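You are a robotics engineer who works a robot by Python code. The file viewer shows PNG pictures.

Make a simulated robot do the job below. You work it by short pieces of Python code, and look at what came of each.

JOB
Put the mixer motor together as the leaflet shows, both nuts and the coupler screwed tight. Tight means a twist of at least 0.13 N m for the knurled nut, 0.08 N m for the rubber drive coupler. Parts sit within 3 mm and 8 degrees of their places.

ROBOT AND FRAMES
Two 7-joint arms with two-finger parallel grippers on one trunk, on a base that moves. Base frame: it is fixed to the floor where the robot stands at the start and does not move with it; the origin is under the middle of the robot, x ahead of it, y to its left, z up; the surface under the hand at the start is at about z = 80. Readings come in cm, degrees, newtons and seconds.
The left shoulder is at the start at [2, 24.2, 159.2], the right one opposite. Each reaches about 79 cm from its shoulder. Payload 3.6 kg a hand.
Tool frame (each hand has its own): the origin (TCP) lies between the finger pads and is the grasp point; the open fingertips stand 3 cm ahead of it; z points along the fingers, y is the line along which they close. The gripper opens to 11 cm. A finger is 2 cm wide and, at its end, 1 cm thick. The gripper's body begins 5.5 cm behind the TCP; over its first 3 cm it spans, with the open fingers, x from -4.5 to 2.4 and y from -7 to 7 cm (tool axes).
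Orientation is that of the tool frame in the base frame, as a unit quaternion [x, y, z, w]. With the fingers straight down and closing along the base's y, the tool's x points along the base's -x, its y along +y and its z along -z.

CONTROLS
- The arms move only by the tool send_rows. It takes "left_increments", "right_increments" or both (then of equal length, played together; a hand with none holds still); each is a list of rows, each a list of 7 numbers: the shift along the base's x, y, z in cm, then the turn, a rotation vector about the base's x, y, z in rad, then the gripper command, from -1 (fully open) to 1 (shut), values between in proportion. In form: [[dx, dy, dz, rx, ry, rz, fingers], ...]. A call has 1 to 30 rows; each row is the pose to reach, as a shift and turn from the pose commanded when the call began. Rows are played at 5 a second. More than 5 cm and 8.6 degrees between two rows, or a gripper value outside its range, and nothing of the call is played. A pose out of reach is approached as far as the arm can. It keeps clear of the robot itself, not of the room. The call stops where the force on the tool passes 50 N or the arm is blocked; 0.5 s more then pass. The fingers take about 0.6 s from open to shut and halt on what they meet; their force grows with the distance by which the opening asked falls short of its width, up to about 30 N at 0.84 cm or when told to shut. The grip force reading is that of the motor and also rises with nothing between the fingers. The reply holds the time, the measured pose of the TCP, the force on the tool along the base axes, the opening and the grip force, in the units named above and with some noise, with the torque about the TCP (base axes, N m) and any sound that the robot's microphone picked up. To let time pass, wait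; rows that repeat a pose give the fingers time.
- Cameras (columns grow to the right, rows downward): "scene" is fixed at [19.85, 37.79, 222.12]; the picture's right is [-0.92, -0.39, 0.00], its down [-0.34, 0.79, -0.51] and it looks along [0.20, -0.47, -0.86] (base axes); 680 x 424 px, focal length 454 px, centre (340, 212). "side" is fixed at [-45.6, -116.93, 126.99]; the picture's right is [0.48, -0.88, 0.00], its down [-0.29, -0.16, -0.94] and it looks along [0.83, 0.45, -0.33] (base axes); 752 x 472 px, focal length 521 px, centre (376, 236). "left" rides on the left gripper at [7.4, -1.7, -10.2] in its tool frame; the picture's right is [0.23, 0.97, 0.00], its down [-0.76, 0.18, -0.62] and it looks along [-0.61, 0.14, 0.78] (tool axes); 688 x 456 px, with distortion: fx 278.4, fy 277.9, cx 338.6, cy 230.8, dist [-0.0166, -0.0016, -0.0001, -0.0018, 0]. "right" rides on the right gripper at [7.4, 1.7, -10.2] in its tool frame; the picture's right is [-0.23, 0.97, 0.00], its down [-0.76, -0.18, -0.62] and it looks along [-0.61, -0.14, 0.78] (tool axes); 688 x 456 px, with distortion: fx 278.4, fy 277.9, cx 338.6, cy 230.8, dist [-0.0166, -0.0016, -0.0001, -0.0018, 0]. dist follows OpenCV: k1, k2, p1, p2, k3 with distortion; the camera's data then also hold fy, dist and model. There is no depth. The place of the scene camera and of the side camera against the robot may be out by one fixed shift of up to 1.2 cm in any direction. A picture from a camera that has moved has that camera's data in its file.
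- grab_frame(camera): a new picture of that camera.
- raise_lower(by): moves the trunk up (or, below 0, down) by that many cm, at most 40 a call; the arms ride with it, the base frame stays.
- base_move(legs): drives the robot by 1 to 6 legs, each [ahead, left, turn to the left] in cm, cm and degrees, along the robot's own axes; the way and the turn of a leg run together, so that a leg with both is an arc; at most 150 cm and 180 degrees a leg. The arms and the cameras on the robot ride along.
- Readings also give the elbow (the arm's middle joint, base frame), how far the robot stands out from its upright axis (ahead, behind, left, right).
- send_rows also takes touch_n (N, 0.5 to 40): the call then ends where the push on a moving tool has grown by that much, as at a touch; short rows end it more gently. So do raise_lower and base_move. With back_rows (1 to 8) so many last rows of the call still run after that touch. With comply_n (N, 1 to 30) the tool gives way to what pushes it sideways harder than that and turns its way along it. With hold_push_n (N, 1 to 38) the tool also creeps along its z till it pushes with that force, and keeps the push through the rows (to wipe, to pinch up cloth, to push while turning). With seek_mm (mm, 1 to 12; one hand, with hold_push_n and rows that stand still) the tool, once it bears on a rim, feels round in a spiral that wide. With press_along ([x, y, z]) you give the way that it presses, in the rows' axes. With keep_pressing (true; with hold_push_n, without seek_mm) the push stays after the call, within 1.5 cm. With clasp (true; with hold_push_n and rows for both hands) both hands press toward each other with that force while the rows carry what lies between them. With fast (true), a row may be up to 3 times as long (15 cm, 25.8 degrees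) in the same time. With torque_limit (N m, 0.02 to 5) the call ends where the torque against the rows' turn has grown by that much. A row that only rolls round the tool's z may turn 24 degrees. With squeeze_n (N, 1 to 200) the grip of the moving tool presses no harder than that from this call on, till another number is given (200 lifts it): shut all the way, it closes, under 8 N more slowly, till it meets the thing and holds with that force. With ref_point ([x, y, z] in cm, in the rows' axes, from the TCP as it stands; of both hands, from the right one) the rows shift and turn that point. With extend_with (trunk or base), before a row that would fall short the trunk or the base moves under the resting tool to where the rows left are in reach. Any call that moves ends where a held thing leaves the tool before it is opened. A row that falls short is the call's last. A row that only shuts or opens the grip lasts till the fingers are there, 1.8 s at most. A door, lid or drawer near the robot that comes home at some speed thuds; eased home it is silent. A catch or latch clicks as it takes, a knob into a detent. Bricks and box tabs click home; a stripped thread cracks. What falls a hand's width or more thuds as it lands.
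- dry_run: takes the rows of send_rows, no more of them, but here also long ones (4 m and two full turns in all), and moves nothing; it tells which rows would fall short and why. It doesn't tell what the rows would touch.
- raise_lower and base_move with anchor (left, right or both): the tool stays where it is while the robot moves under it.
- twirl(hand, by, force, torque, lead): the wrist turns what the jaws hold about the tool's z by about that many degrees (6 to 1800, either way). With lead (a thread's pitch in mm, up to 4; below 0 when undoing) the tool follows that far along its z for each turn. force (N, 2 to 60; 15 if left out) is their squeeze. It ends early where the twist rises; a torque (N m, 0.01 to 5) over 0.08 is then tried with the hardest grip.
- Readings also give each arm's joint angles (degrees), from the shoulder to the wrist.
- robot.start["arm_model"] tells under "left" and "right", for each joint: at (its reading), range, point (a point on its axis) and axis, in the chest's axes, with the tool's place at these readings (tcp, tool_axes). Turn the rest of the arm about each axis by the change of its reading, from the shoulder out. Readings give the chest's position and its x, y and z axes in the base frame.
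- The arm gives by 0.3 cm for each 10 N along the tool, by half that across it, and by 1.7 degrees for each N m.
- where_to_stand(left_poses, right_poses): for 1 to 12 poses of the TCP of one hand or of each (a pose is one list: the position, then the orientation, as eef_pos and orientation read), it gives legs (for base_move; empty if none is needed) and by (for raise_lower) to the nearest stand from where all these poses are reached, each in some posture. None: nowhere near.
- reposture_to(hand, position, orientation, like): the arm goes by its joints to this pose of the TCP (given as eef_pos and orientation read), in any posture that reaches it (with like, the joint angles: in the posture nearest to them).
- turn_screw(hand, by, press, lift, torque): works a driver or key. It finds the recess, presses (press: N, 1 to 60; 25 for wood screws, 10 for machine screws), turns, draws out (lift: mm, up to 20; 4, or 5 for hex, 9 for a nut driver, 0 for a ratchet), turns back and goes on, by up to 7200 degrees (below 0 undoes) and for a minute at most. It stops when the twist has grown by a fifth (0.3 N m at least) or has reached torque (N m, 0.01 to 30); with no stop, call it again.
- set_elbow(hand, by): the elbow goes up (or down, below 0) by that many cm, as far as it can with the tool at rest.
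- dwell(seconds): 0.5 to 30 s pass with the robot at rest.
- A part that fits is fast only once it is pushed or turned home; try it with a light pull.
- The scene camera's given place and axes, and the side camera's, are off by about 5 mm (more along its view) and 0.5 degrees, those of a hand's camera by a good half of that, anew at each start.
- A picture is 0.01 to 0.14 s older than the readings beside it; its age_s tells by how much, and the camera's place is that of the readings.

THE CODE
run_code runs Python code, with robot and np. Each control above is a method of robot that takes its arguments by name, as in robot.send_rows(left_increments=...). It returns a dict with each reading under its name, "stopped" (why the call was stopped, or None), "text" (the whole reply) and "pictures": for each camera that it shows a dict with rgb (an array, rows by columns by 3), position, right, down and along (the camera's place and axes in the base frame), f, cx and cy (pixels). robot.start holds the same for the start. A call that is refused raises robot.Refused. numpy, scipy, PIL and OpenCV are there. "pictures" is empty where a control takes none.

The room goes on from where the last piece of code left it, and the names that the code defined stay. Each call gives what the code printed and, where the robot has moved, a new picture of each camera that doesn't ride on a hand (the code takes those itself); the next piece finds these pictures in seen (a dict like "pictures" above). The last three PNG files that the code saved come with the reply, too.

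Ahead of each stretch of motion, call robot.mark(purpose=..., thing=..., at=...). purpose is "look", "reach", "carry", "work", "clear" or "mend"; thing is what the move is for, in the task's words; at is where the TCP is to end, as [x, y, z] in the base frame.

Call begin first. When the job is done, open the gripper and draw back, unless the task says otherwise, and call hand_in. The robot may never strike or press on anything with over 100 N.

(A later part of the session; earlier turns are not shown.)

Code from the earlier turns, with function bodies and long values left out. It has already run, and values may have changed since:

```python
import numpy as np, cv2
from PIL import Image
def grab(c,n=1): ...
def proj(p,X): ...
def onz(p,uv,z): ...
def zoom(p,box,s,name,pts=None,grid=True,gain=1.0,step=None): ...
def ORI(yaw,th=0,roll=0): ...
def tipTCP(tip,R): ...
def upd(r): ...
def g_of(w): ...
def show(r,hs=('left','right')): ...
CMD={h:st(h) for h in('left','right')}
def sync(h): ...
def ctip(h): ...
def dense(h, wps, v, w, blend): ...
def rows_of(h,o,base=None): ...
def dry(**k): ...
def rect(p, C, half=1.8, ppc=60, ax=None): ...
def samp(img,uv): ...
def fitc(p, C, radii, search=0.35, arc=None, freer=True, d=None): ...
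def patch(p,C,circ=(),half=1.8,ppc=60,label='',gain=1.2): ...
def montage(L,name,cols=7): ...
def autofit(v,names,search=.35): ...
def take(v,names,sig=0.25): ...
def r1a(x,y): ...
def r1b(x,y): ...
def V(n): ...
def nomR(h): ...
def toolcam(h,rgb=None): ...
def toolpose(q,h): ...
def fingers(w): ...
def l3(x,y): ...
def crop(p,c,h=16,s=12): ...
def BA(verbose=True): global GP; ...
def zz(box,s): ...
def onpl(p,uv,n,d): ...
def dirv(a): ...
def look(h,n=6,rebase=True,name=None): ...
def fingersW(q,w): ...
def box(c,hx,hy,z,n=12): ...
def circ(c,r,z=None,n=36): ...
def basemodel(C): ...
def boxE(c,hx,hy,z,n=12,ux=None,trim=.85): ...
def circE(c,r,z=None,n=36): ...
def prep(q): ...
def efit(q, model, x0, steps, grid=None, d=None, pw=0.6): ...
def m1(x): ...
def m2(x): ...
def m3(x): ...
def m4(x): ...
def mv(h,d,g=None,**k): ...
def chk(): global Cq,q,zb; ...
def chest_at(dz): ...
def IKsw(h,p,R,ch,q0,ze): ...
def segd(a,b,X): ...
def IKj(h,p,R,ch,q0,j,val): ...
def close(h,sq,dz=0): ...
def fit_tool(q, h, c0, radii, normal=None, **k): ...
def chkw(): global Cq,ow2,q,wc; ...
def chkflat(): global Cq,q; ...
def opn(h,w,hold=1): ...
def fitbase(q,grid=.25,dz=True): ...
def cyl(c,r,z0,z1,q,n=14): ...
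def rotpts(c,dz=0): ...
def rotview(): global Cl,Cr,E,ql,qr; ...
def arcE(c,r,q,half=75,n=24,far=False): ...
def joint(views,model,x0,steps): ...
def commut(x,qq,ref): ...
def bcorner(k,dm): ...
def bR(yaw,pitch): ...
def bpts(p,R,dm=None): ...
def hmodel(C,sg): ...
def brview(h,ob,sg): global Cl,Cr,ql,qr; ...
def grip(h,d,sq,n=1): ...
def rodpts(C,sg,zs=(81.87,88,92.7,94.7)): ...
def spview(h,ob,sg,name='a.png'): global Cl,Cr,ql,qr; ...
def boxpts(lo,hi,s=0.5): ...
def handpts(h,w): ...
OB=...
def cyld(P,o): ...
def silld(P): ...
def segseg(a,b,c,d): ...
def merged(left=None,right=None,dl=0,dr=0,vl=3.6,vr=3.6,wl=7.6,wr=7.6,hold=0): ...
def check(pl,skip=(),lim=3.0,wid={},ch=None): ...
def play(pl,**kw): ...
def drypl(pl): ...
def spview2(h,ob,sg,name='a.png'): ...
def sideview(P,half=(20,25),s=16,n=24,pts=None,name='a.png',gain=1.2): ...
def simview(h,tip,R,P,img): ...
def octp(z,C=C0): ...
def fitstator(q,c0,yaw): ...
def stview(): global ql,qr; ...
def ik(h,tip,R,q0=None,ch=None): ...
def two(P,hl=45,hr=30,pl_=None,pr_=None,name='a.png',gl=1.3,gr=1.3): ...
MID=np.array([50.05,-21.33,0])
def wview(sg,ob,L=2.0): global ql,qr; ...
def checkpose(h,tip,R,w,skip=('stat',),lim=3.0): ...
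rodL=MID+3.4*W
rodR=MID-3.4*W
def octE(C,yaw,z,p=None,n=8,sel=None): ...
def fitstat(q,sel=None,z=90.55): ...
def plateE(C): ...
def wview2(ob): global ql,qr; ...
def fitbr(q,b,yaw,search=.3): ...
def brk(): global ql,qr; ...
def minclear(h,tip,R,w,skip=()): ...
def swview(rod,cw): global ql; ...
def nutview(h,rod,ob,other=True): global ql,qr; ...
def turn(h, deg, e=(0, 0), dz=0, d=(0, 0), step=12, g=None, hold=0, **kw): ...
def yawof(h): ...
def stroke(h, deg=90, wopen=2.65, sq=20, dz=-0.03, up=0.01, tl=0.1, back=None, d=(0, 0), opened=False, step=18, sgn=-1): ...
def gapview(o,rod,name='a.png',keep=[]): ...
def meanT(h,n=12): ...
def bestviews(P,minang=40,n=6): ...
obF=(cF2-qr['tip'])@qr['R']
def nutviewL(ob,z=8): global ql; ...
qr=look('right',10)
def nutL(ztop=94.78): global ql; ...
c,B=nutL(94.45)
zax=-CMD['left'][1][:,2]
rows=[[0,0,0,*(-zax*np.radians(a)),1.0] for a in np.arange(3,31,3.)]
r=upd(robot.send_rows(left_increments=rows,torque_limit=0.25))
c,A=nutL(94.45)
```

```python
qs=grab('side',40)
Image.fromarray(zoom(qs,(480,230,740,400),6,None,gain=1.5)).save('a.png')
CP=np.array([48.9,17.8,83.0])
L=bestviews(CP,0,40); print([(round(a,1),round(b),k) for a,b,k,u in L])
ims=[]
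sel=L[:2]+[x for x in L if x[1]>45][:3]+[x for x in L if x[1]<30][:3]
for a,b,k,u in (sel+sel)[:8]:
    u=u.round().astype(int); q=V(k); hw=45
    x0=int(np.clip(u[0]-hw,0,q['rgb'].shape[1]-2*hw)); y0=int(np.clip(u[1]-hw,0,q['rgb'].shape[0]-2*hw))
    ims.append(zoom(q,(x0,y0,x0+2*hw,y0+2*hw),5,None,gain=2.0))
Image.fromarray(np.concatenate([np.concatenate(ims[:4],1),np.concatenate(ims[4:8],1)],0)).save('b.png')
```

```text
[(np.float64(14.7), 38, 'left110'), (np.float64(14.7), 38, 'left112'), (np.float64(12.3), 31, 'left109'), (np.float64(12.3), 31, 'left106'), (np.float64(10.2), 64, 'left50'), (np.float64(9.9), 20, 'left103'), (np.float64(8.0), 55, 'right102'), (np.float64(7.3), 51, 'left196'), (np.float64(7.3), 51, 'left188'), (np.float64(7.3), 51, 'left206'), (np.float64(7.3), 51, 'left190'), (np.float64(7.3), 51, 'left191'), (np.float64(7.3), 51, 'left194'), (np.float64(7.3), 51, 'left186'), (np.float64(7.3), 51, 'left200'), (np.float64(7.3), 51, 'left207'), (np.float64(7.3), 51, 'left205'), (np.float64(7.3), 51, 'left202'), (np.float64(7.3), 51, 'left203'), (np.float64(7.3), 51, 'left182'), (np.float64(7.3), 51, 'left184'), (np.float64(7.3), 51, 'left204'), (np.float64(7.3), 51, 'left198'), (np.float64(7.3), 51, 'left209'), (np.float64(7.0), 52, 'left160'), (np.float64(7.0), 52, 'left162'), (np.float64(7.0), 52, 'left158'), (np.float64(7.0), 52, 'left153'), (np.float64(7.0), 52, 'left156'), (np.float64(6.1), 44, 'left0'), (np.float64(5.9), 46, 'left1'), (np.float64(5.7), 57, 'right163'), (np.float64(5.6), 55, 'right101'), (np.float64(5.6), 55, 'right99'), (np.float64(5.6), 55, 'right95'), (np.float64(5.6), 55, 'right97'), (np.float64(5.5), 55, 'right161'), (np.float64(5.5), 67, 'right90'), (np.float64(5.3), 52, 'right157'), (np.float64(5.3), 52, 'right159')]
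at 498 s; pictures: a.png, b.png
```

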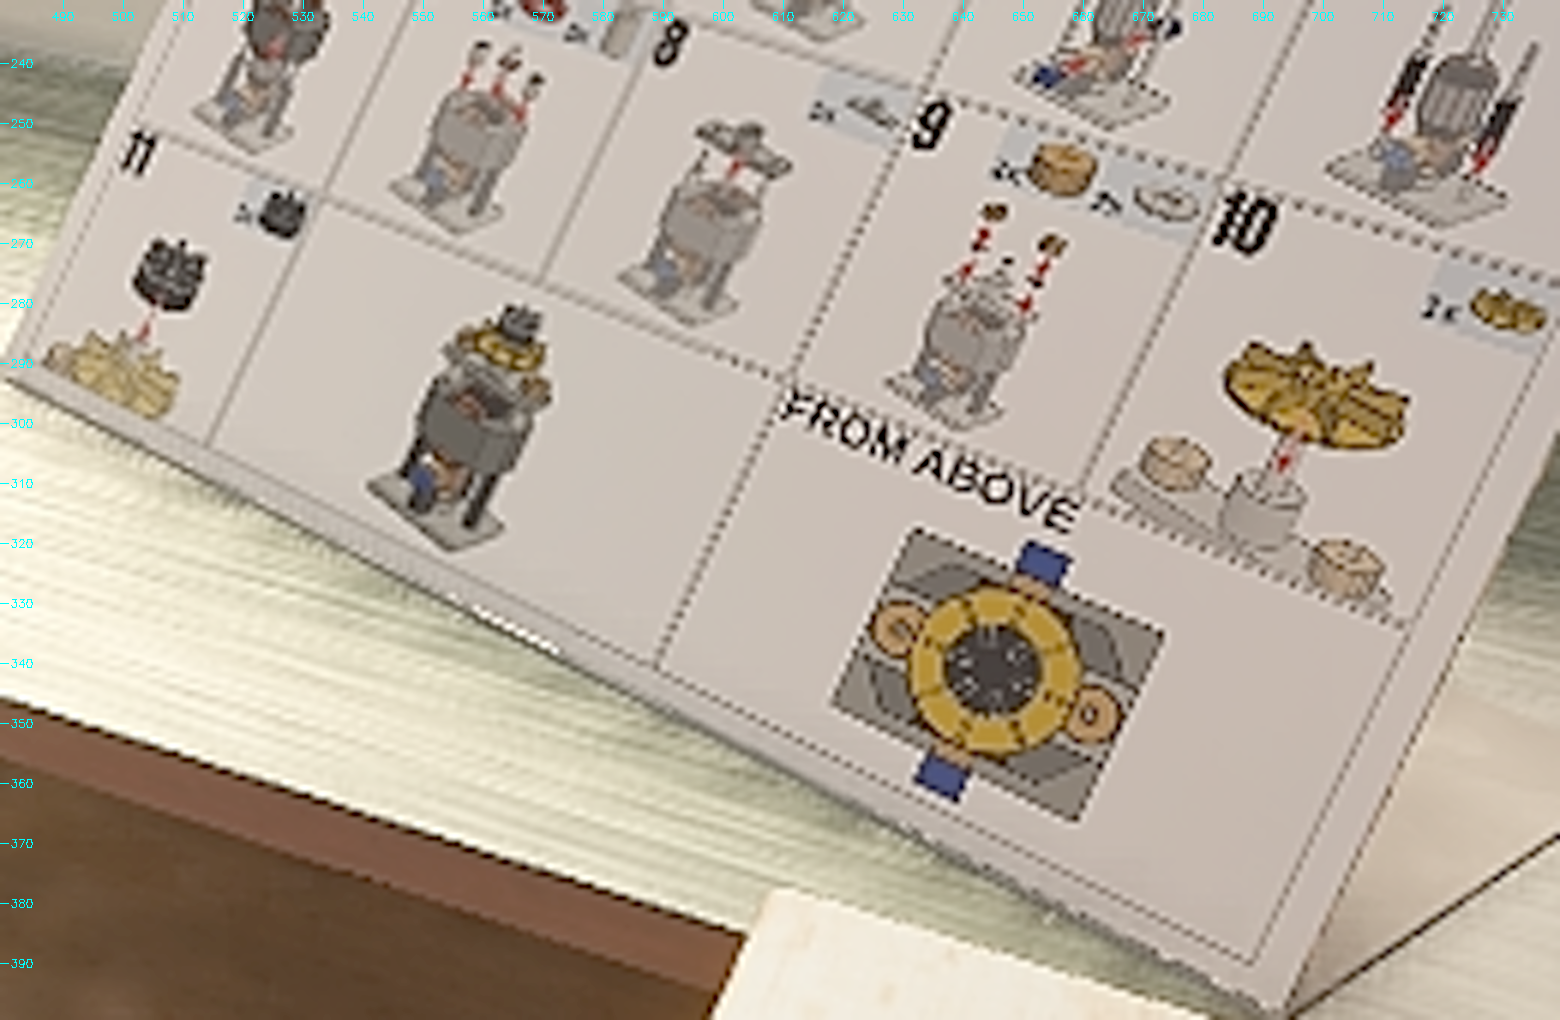

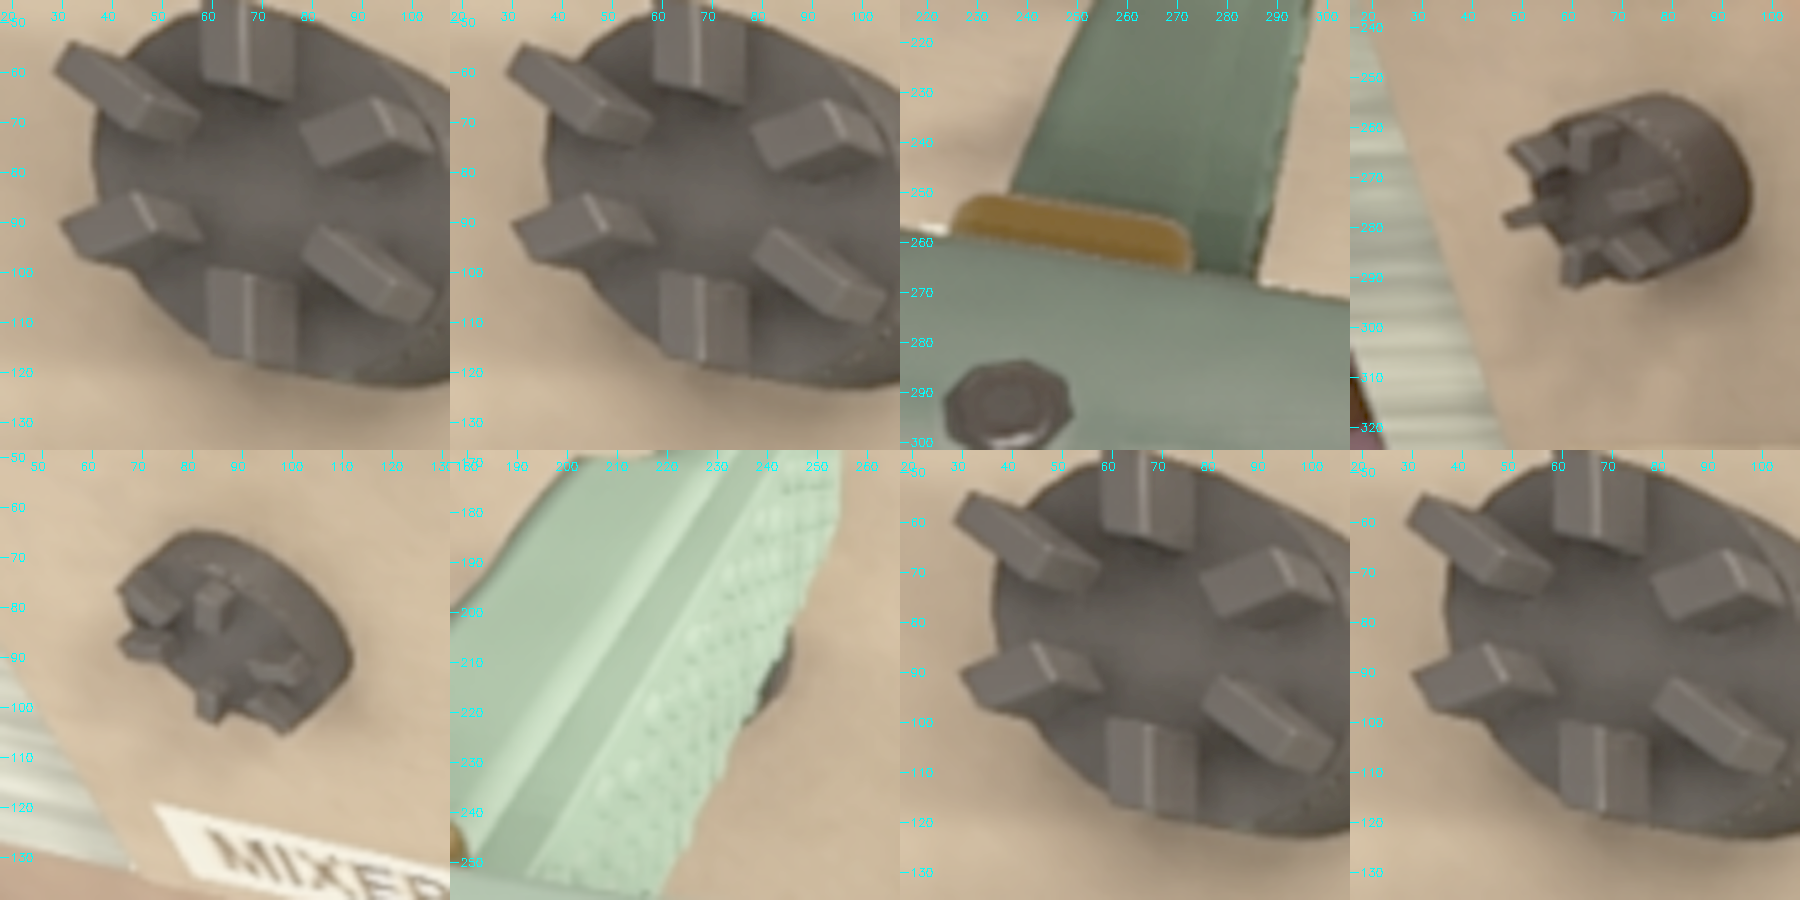

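```python
OB['nutB']=(rodL[:2].copy(),1.0,94.55)
robot.mark(purpose='clear',thing='second knurled nut (tight on the left rod)',at=[50.5,-17.8,96.9])
r=opn('left',2.7,hold=0)
RFp=ORI(174.8,-27); RC=ORI(-110,0)
hovF=np.r_[MID[:2]+[0.03,0.02],97.45+0.7+1.15]-RFp@obF; print(hovF)
tl=ctip('left'); Rl=CMD['left'][1]
wl=[(tl+[0,0.05,1.6],Rl,g_of(2.7)),(tl+[0,2.5,5.0],Rl,g_of(3.0)),(np.array([49.5,4,95.]),ORI(-120,0),g_of(4.4)),(np.array([48.9,16.8,88.]),RC,g_of(4.8)),(np.array([48.9,17.8,84.3]),RC,g_of(4.8))]
wr=[(np.array([58,-31,101.5]),ORI(176,-27),1.0),(hovF+[0.3,-0.3,1.8],RFp,1.0),(hovF,RFp,1.0)]
pl=merged(wl,wr,vl=3.4,vr=2.6,dr=5); check(pl,lim=1.0,wid={'right':5.6},skip=('stat','rodL')); drypl(pl)
```

```text
[ 50.23 -21.37  98.89]
19 rows; arm axes [25.9  0. ] hands [14.2  0. ] {('left', 'finger', 'boss'): (0.94, 0), ('left', 'finger', 'nutB'): (0.33, 0)} end q {'left': array([  84.,   60.,  -86.,  117.,  110., -102.,  -22.]), 'right': array([ 108.,   35.,  -89.,  131.,  111., -118.,  -40.])}
every row is in reach
at 499 s; pictures: scene, side
```

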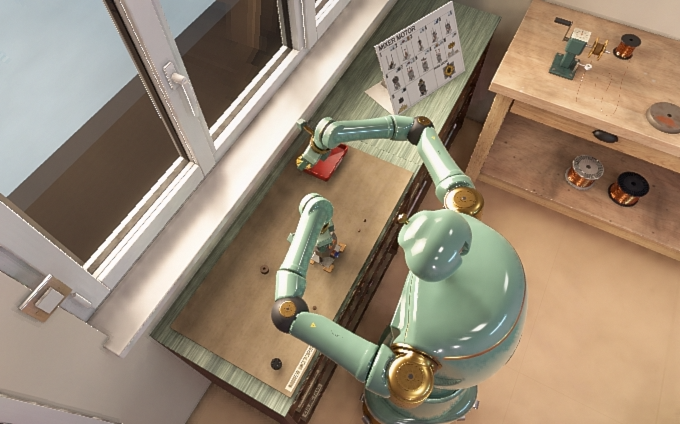

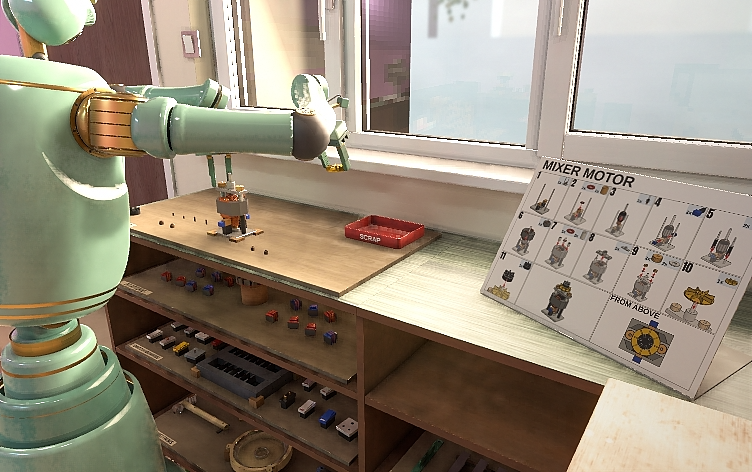

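```python
robot.mark(purpose='carry',thing='fan (onto the shaft); the left hand goes to the rubber coupler',at=list(np.round(tipTCP(hovF,RFp),1)))
r=play(pl)
def fanview():
    global qr
    q=qr=look('right',16); top=q['tip']+q['R']@obF; c,rs,s=fitc(q,top,[0.43,0.89],search=.25)
    print('fan',c,rs,round(s,1),'in hand',(c-q['tip'])@q['R'],'px',proj(q,c)[0],'bottom px',proj(q,c-[0,0,1.15])[0],'shaft px',proj(q,np.r_[MID[:2],97.45])[0])
    u=proj(q,c)[0].round().astype(int)
    z0=zoom(q,(u[0]-90,u[1]-90,u[0]+90,u[1]+90),5,None,gain=1.2,pts=proj(q,np.r_[circ(rodL,1.0,94.45,16)[:,:3],circ(rodR,1.0,94.45,16)[:,:3]]))
    z1=zoom(q,(u[0]-20,u[1]-20,u[0]+20,u[1]+20),22,None,gain=1.5,pts=proj(q,circ(c,.39,97.45,16)[:,:3]))
    z1=np.pad(z1,((0,900-z1.shape[0]),(0,0),(0,0)))
    Image.fromarray(np.concatenate([z0,z1],1)).save('a.png'); return c
c=fanview()
ql=look('left',12); Image.fromarray(zoom(ql,(262,110,412,260),6,None,gain=1.6,pts=proj(ql,np.r_[circ(CP,1.65,81.1,24)[:,:3],circ(CP,1.65,82.5,24)[:,:3]]))).save('b.png')
```

```text
t 503.0 stopped: None
  left tcp [48.85 17.66 87.47] tip [48.85 17.66 84.47] z [-0. -0. -1.] y [ 0.93 -0.35 -0.  ] F [0.4, -0.4, 0.0] T [0.04, -0.01, -0.01] w 4.79 gf 0.1 
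     q [84.1, 60.2, -85.4, 117.1, 110.4, -102.6, -21.7] elb [30.94, 39.98, 109.36]
  right tcp [ 48.82 -21.18 101.64] tip [ 50.18 -21.33  98.97] z [ 0.45 -0.05 -0.89] y [-0.1  -1.    0.01] F [-0.1, 0.2, 0.0] T [0.03, 0.0, 0.03] w 5.53 gf 17.1 
     q [107.9, 34.7, -88.5, 131.4, 111.6, -118.5, -38.9] elb [41.03, -49.19, 117.97]
  | left joints allow a turn about the tool's z of: [150.0, -200.0]
  | right joints allow a turn about the tool's z of: [220.0, -150.0]
  err left [-0.05 -0.14  0.17] [-0.07  0.09 -0.78]
  err right [-0.05  0.07  0.08] [-0.31 -0.2  -0.41]
right228 tip [ 50.11 -21.43  98.88] vs cmd [-0.12 -0.05 -0.01] [-0.36 -0.18 -0.41]
fan [ 49.97 -21.37  99.29] [0.43 0.9 ] 15.3 in hand [ 0.06 -0.04 -0.43] px [337.88 194.07] bottom px [339.95 192.51] shaft px [339.97 190.65]
left229 tip [48.86 17.58 84.26] vs cmd [-0.04 -0.22 -0.04] [-0.05  0.15 -0.61]
at 503 s; pictures: scene, side, a.png, b.png
```

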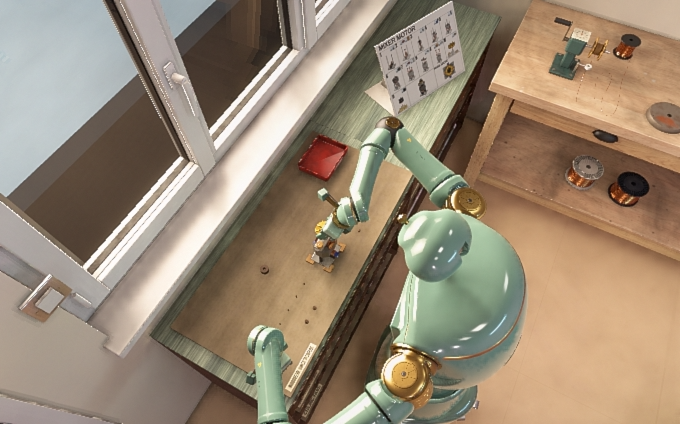

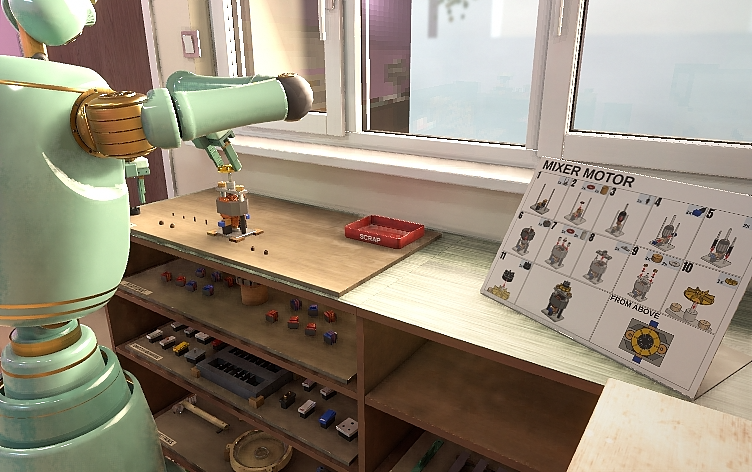

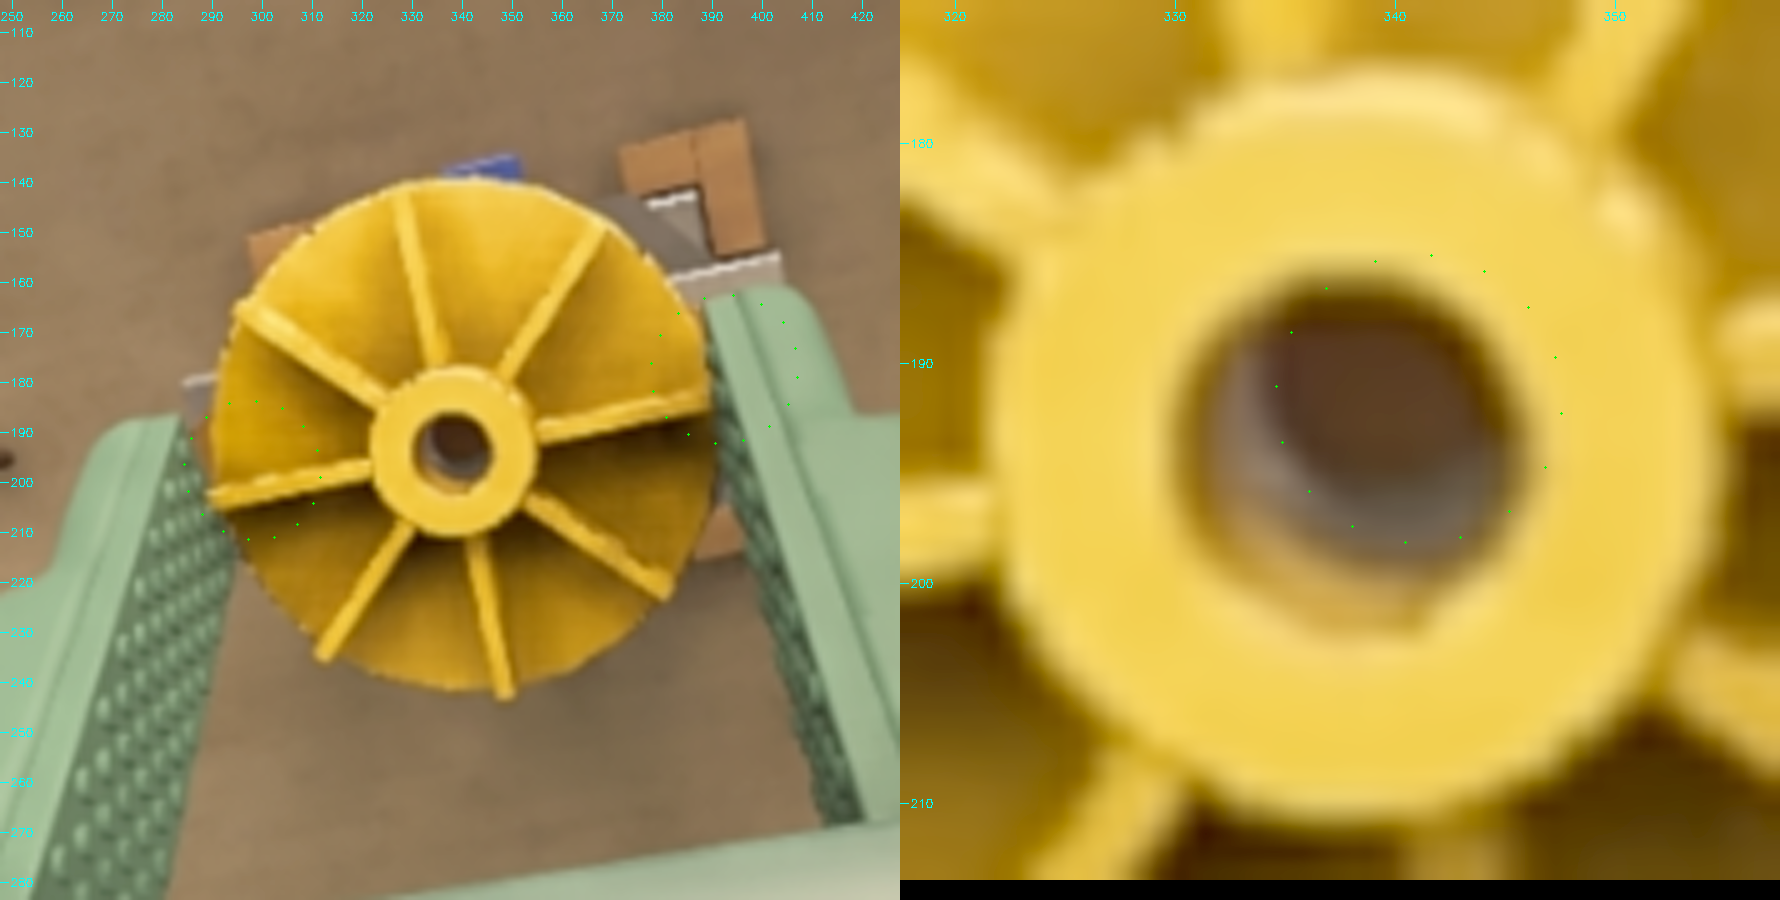

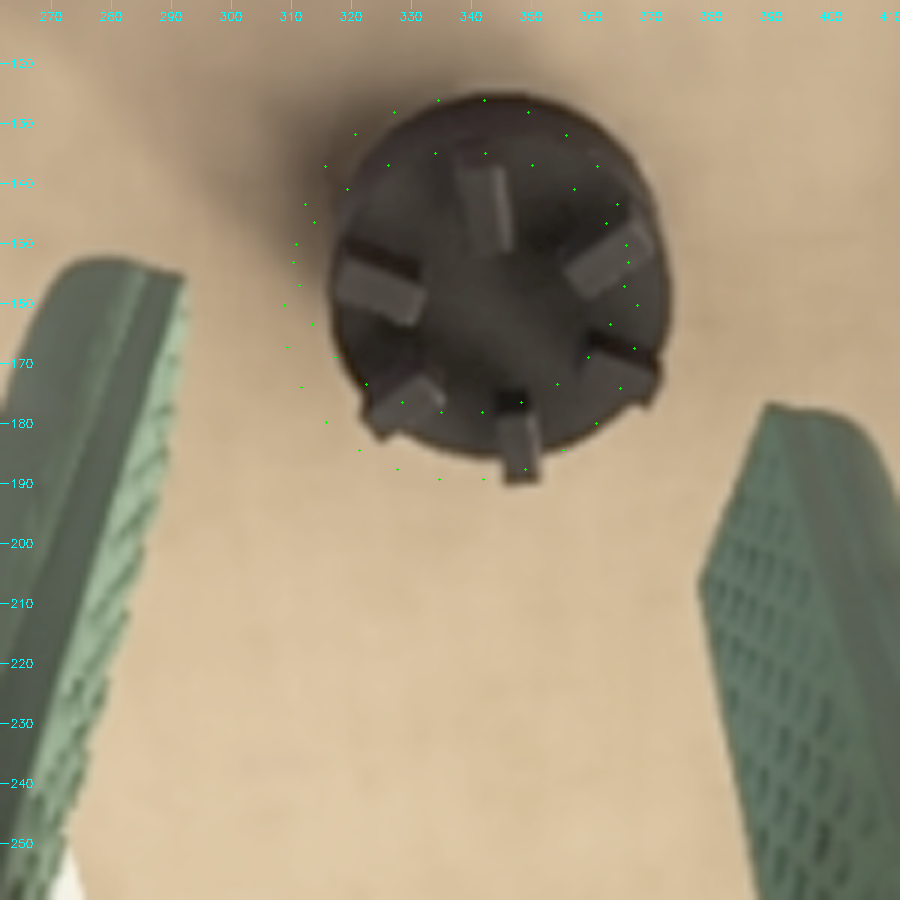

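```python
from scipy.optimize import least_squares
sh=onz(qr,np.array([339.6,191.2]),97.45).ravel(); print('shaft',sh,'fan',c,'d',sh[:2]-c[:2])
im=ql['rgb'].astype(float).mean(2)
from scipy.ndimage import map_coordinates
c0=np.array([345,156.]); E=[]
for a in np.radians(np.arange(0,360,4)):
    t=np.arange(18,42,.1); xs=c0[0]+t*np.cos(a); ys=c0[1]+t*np.sin(a); v=map_coordinates(im,[ys,xs],order=1); k=np.argmax(np.gradient(v)); E.append((xs[k],ys[k]))
E=np.array(E)
def sil(p):
    x,y,rr,zt=p; P=np.r_[circ(np.array([x,y,0]),rr,81.1,180)[:,:3],circ(np.array([x,y,0]),rr,zt,180)[:,:3]]; u=proj(ql,P)
    from scipy.spatial import ConvexHull
    eq=ConvexHull(u).equations; return (E@eq[:,:2].T+eq[:,2]).max(1)
f=least_squares(sil,[49.2,17.8,1.6,82.4],loss='cauchy',f_scale=0.3); print(f.x,np.median(abs(f.fun)))
CPc=f.x.copy()
```

```text
shaft [ 50.03 -21.3   97.45] fan [ 49.97 -21.37  99.29] d [0.05 0.08]
[49.27 17.86  1.61 82.39] 0.20270605514986073
at 503 s; pictures: none, as the robot has not moved
```

```python
tC=np.array([49.27,17.86,81.7])
wl=[(tC+[0,0,1.6],RC,g_of(4.6)),(tC,RC,g_of(4.4))]
wr=[(ctip('right')+[0.04,0.06,-0.4],CMD['right'][1],1.0)]
pl=merged(wl,wr,vl=0.9,vr=0.3); r=play(pl,touch_n=4)
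c=fanview()
def coupfit(q,guess,zb,hgt=1.29,rr=1.61):
    im=q['rgb'].astype(float).mean(2); P=np.r_[circ(guess,rr,zb,180)[:,:3],circ(guess,rr,zb+hgt,180)[:,:3]]; u=proj(q,P); c0=u.mean(0); E=[]
    from scipy.spatial import ConvexHull
    eq=ConvexHull(u).equations
    for a in np.radians(np.arange(0,360,4)):
        d=np.array([np.cos(a),np.sin(a)]); den=eq[:,:2]@d; t0=np.min((-(eq[:,:2]@c0+eq[:,2])/den)[den>1e-6])
        t=np.arange(t0-6,t0+6,.1); xs=c0[0]+t*d[0]; ys=c0[1]+t*d[1]; v=map_coordinates(im,[ys,xs],order=1); k=np.argmax(np.gradient(v)); E.append((xs[k],ys[k]))
    E=np.array(E)
    def sil(p):
        cc=np.array([p[0],p[1],0]); u=proj(q,np.r_[circ(cc,rr,zb,180)[:,:3],circ(cc,rr,zb+hgt,180)[:,:3]]); eq=ConvexHull(u).equations; return (E@eq[:,:2].T+eq[:,2]).max(1)
    f=least_squares(sil,guess[:2],loss='cauchy',f_scale=0.3); return np.r_[f.x,zb],np.median(abs(f.fun))
ql=look('left',12); cc,e=coupfit(ql,np.r_[CPc[:2],0],81.1); print('coupler',cc,e,'in hand',(cc-ql['tip'])@ql['R'])
Image.fromarray(zoom(ql,(262,120,412,270),6,None,gain=1.6,pts=proj(ql,np.r_[circ(cc,1.61,81.1,24)[:,:3],circ(cc,1.61,82.39,24)[:,:3]]))).save('b.png')
```

```text
t 504.8 stopped: None
  left tcp [49.11 18.19 84.63] tip [49.09 18.18 81.63] z [-0.01 -0.   -1.  ] y [ 0.94 -0.34 -0.01] F [-0.4, 0.6, 0.0] T [0.01, 0.05, 0.04] w 4.44 gf 0.0 
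     q [80.5, 59.6, -85.6, 114.3, 106.1, -99.1, -24.3] elb [30.58, 39.95, 108.51]
  right tcp [ 48.98 -21.19 101.16] tip [ 50.34 -21.34  98.49] z [ 0.45 -0.05 -0.89] y [-0.1  -1.    0.01] F [0.1, 0.2, 0.2] T [0.01, 0.02, -0.01] w 5.53 gf 16.7 
     q [107.3, 34.6, -88.7, 131.2, 110.9, -118.4, -39.2] elb [40.78, -49.17, 117.63]
  | left joints allow a turn about the tool's z of: [150.0, -200.0]
  | right joints allow a turn about the tool's z of: [220.0, -150.0]
  err left [-0.16  0.33 -0.07] [-0.17  0.44  0.05]
  err right [0.19 0.03 0.01] [ 0.05  0.09 -0.  ]
right230 tip [ 50.17 -21.32  98.6 ] vs cmd [0.02 0.05 0.12] [0.08 0.01 0.03]
fan [ 50.03 -21.26  99.01] [0.43 0.9 ] 14.8 in hand [ 0.06 -0.04 -0.43] px [337.84 194.07] bottom px [339.95 192.5 ] shaft px [341.62 191.32]
left231 tip [49.25 18.29 81.67] vs cmd [-0.02  0.43 -0.03] [-0.05  0.44  0.23]
coupler [49.32 18.02 81.1 ] 0.46896798943450335 in hand [-0.24  0.16  0.57]
at 505 s; pictures: scene, side, a.png, b.png
```

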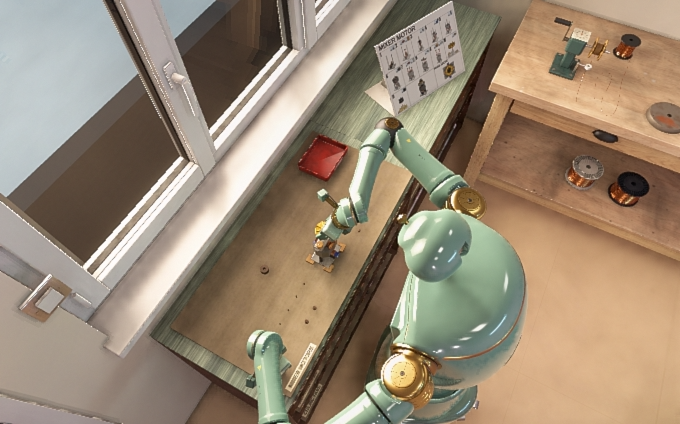

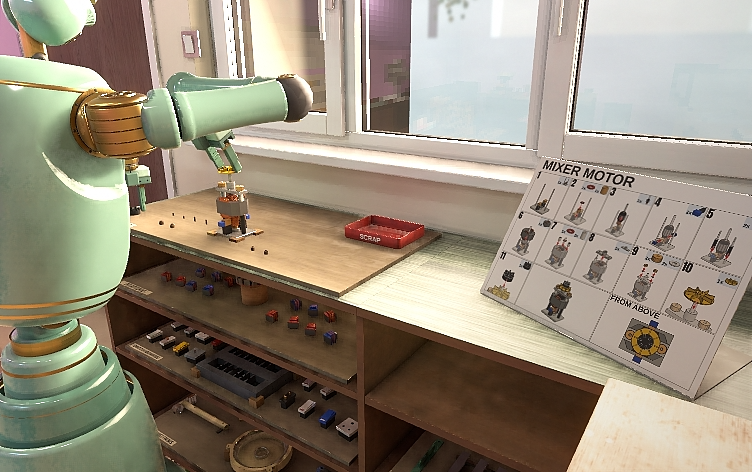

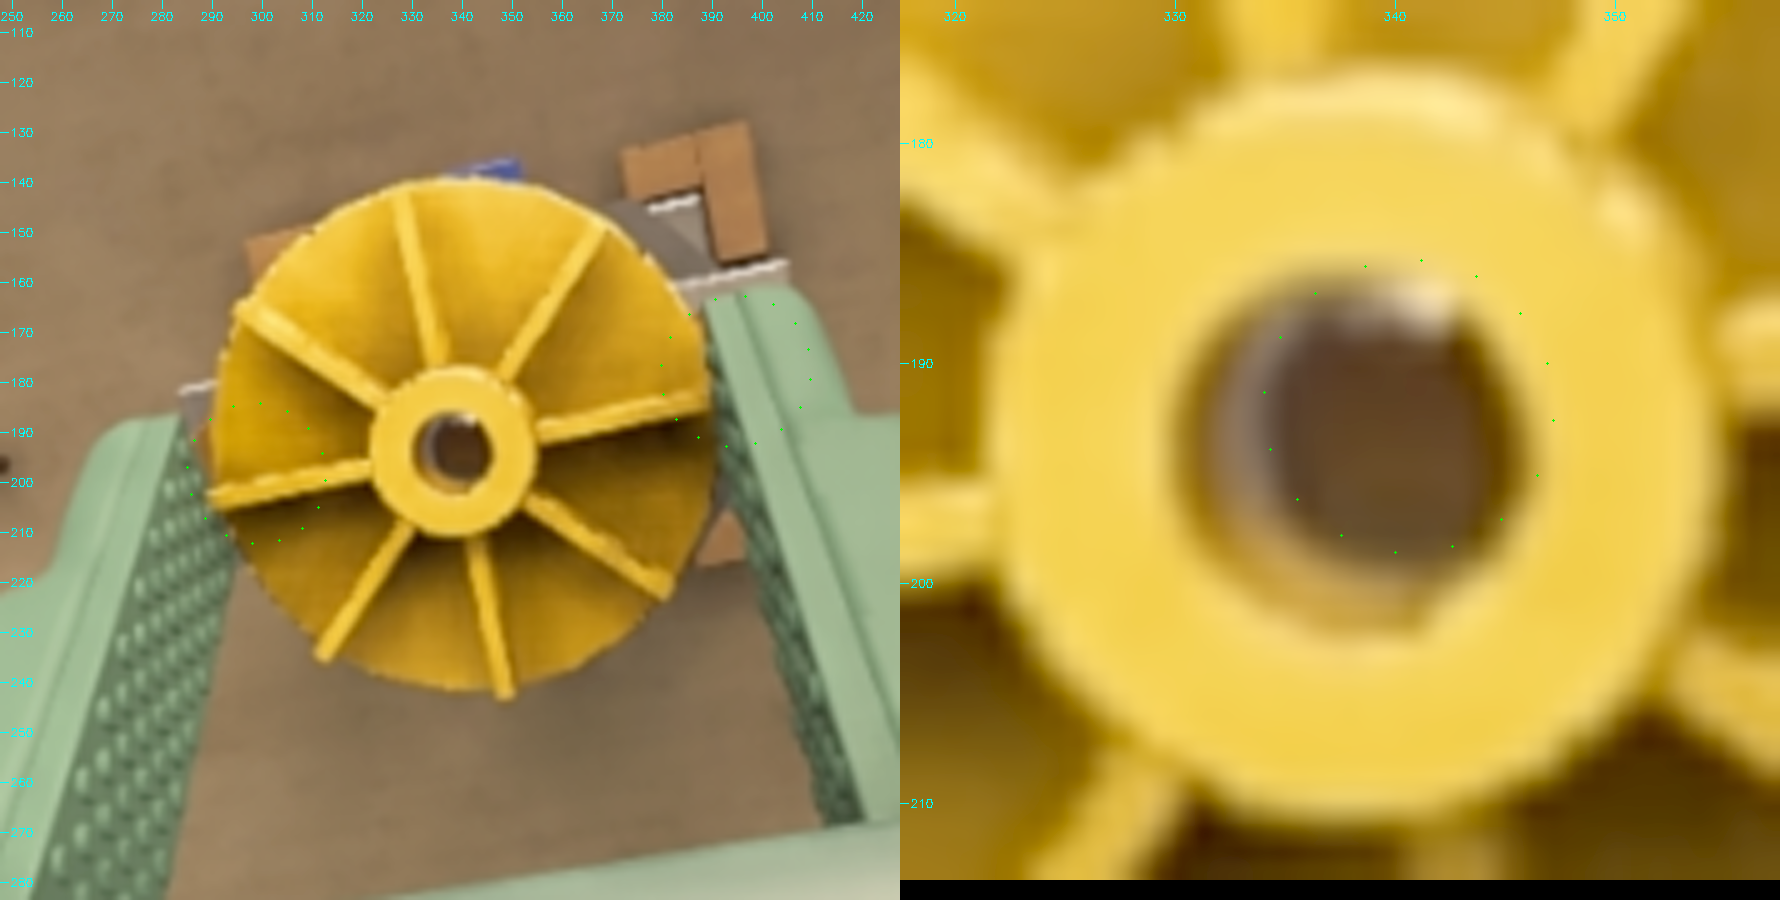

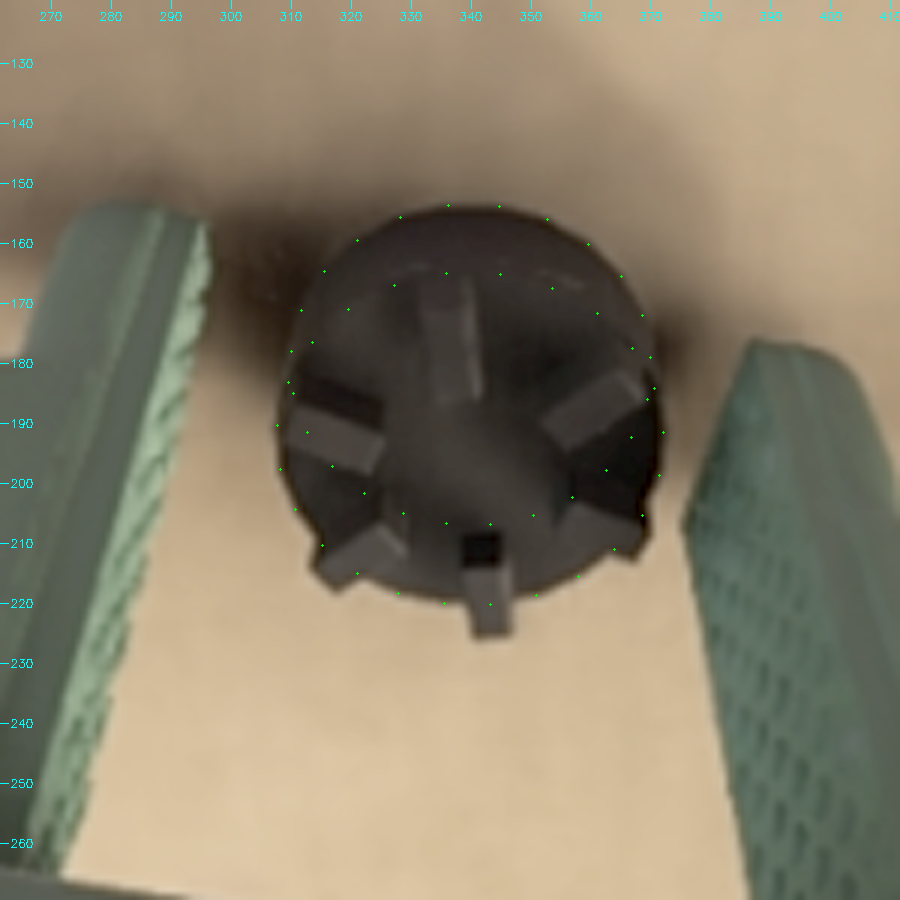

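```python
r=grip('left',[0.05,-0.2,0],20)
rows=[[-0.06,0,-0.12,0,0,0,1]]+[[-0.06,0,-0.12-0.2*k,0,0,0,1] for k in range(1,5)]
r=upd(robot.send_rows(right_increments=rows,touch_n=3)); show(r,('right',)); sync('right')
c=fanview()
ql=look('left',12); cc,e=coupfit(ql,cc,81.1); obC=(cc-ql['tip'])@ql['R']; print('coupler',cc,e,'in hand',obC); qlC0=ql
Image.fromarray(zoom(ql,(262,120,412,270),6,None,gain=1.6,pts=proj(ql,np.r_[circ(cc,1.61,81.1,24)[:,:3],circ(cc,1.61,82.39,24)[:,:3]]))).save('b.png')
```

```text
t 506.0 stopped: None
  left tcp [49.16 17.81 84.83] tip [49.16 17.81 81.83] z [ 0.  0. -1.] y [ 0.94 -0.34  0.  ] F [-0.2, 0.3, 1.4] T [0.02, 0.02, -0.02] w 3.22 gf 18.1 
     q [80.6, 59.3, -85.7, 114.8, 105.7, -99.3, -23.5] elb [30.9, 39.85, 108.04]
  | left joints allow a turn about the tool's z of: [150.0, -200.0]
t 507.3 stopped: None
  right tcp [ 48.83 -21.04 100.27] tip [ 50.19 -21.19  97.6 ] z [ 0.45 -0.05 -0.89] y [-0.1  -0.99  0.01] F [0.2, 0.5, -0.1] T [-0.02, -0.04, 0.01] w 5.53 gf 16.9 
     q [105.9, 34.5, -89.4, 131.6, 108.9, -118.1, -38.7] elb [40.77, -49.16, 117.14]
  | right joints allow a turn about the tool's z of: [220.0, -150.0]
right232 tip [ 50.08 -21.25  97.51] vs cmd [-0.11 -0.05 -0.09] [0.08 0.05 0.09]
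fan [ 49.95 -21.19  97.92] [0.43 0.9 ] 16.4 in hand [ 0.06 -0.04 -0.43] px [337.89 193.99] bottom px [339.98 192.43] shaft px [340.59 190.84]
left233 tip [49.13 17.89 81.85] vs cmd [-0.17 -0.2   0.18] [ 0.25 -0.43 -0.01]
coupler [49.13 17.82 81.1 ] 0.4392060454837292 in hand [-0.07  0.03  0.75]
at 507 s; pictures: scene, side, a.png, b.png
```

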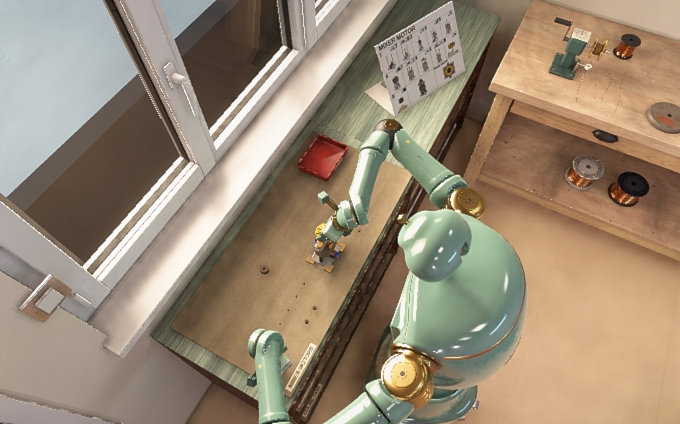

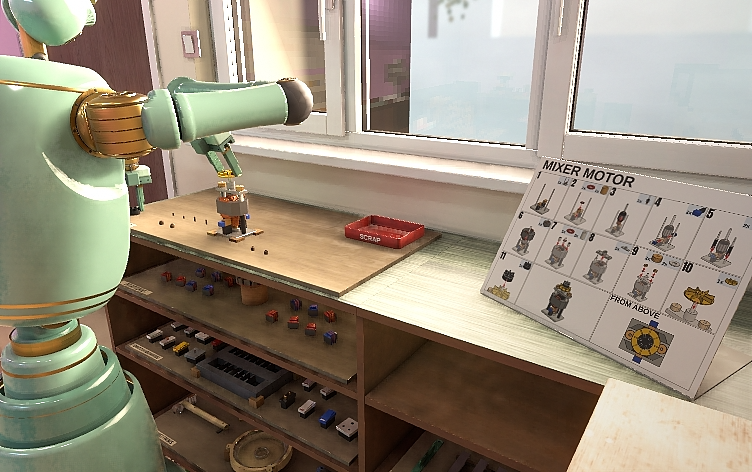

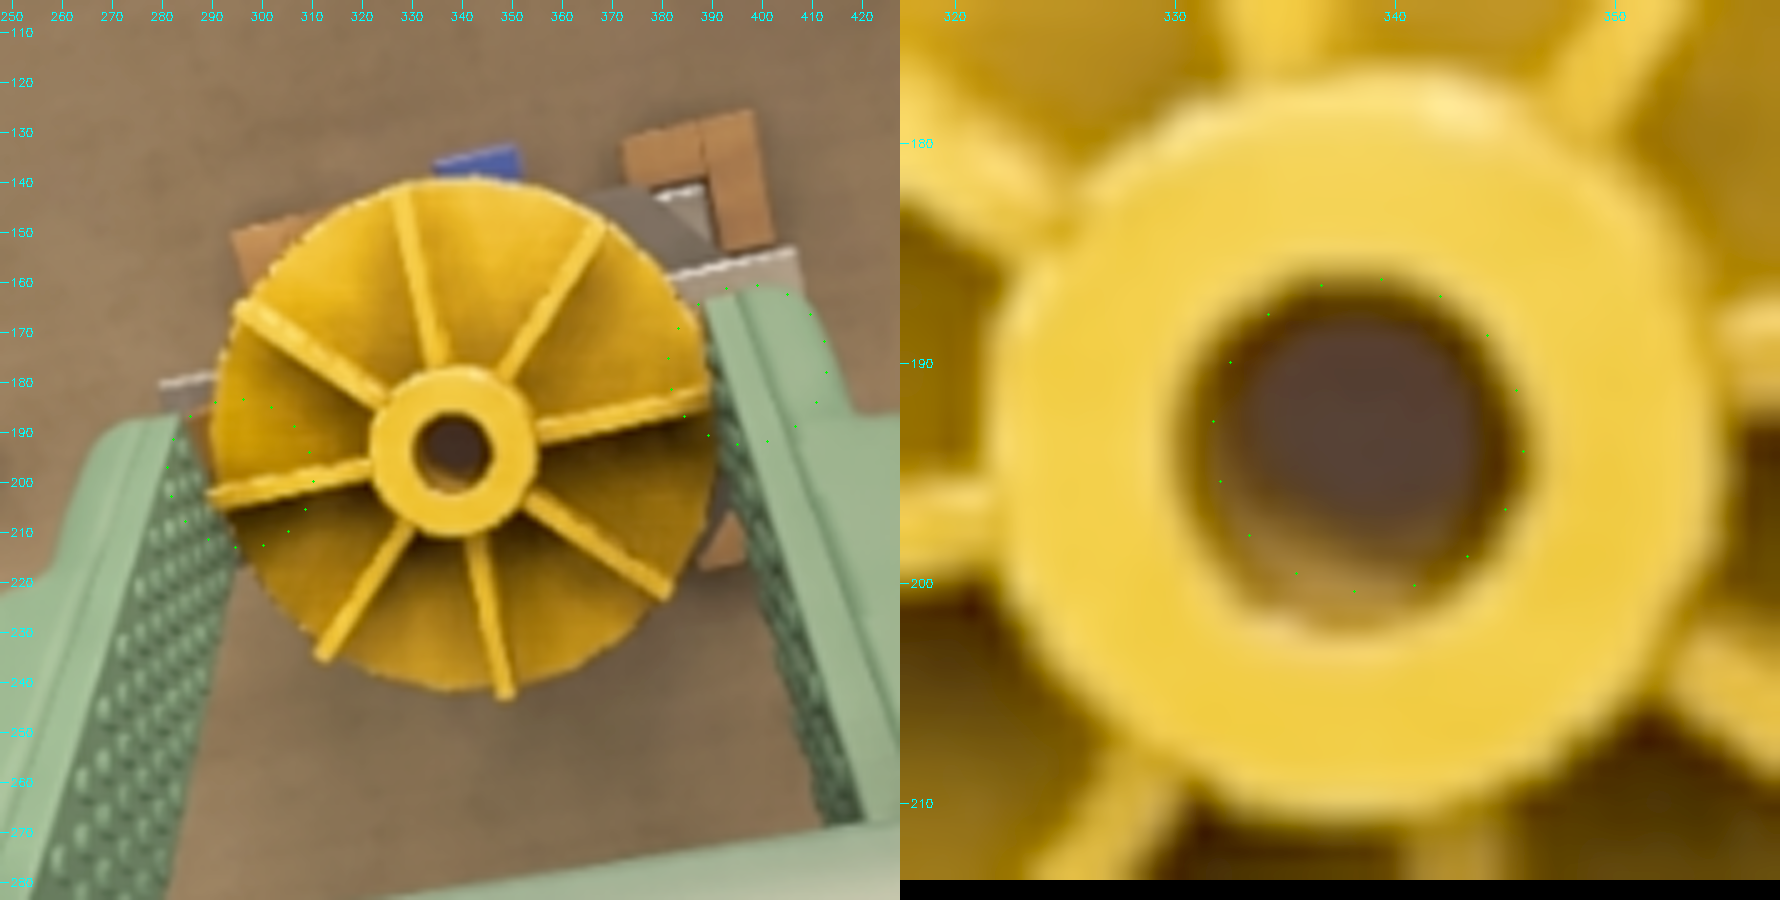

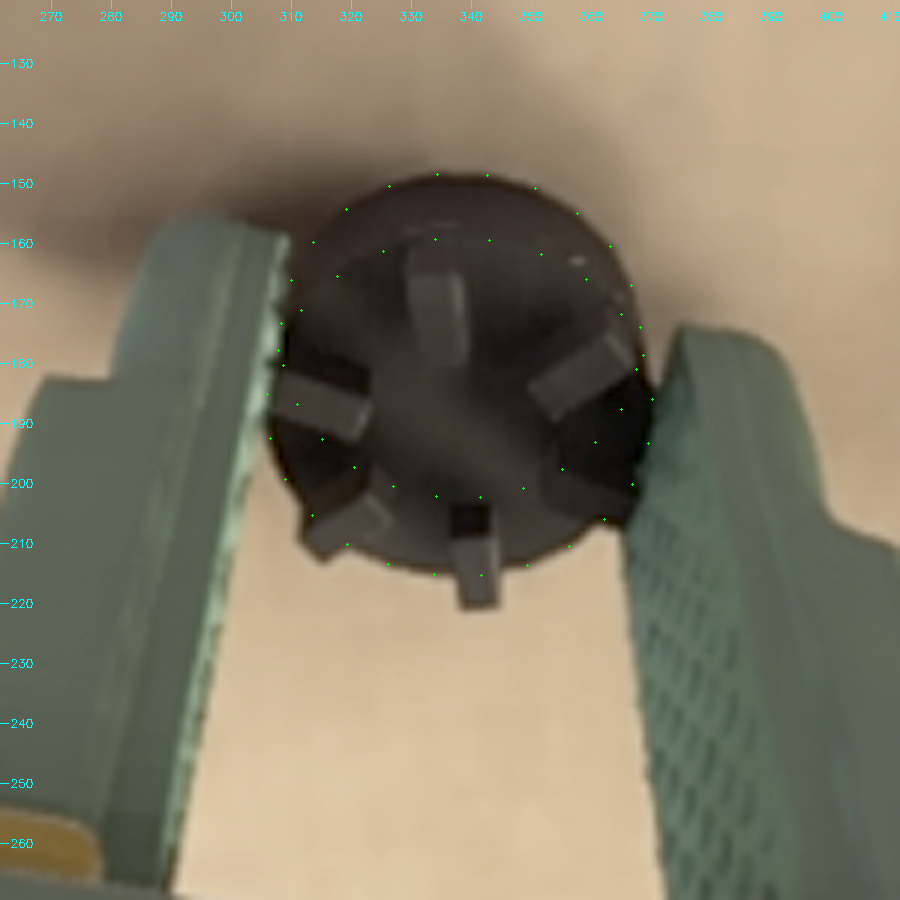

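```python
rows=[[0,0,-0.25*k,0,0,0,1] for k in range(1,9)]
r=upd(robot.send_rows(right_increments=rows,touch_n=6,comply_n=2)); show(r,('right',)); print(r.get('sound')); sync('right')
c=fanview()
qs=grab('side',30); Image.fromarray(zoom(qs,(200,150,265,245),10,None,gain=1.2)).save('b.png')
```

```text
t 509.6 stopped: stopped in row 8 (right hand): the force on the tool changed by as much as was asked; the commanded pose now lies on the row's line, as far along as the tool got
  right tcp [ 48.98 -21.15  98.44] tip [ 50.35 -21.3   95.78] z [ 0.46 -0.05 -0.89] y [-0.1 -1.   0. ] F [0.5, -0.7, 2.1] T [-0.04, 0.02, 0.0] w 5.53 gf 17.0 
     q [103.4, 34.5, -90.5, 131.9, 105.1, -117.5, -38.6] elb [41.05, -49.1, 115.88]
  | right joints allow a turn about the tool's z of: [210.0, -140.0]
  | stopped in row 8 (right hand): the force on the tool changed by as much as was asked; the commanded pose now lies on the row's line, as far along as the tool got
None
right234 tip [ 50.26 -21.23  96.04] vs cmd [-0.09  0.07  0.27] [ 0.03 -0.1   0.05]
fan [ 50.13 -21.17  96.45] [0.4 0.9] 11.2 in hand [ 0.07 -0.04 -0.43] px [337.78 193.92] bottom px [339.91 192.45] shaft px [339.07 195.97]
at 510 s; pictures: scene, side, a.png, b.png
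```

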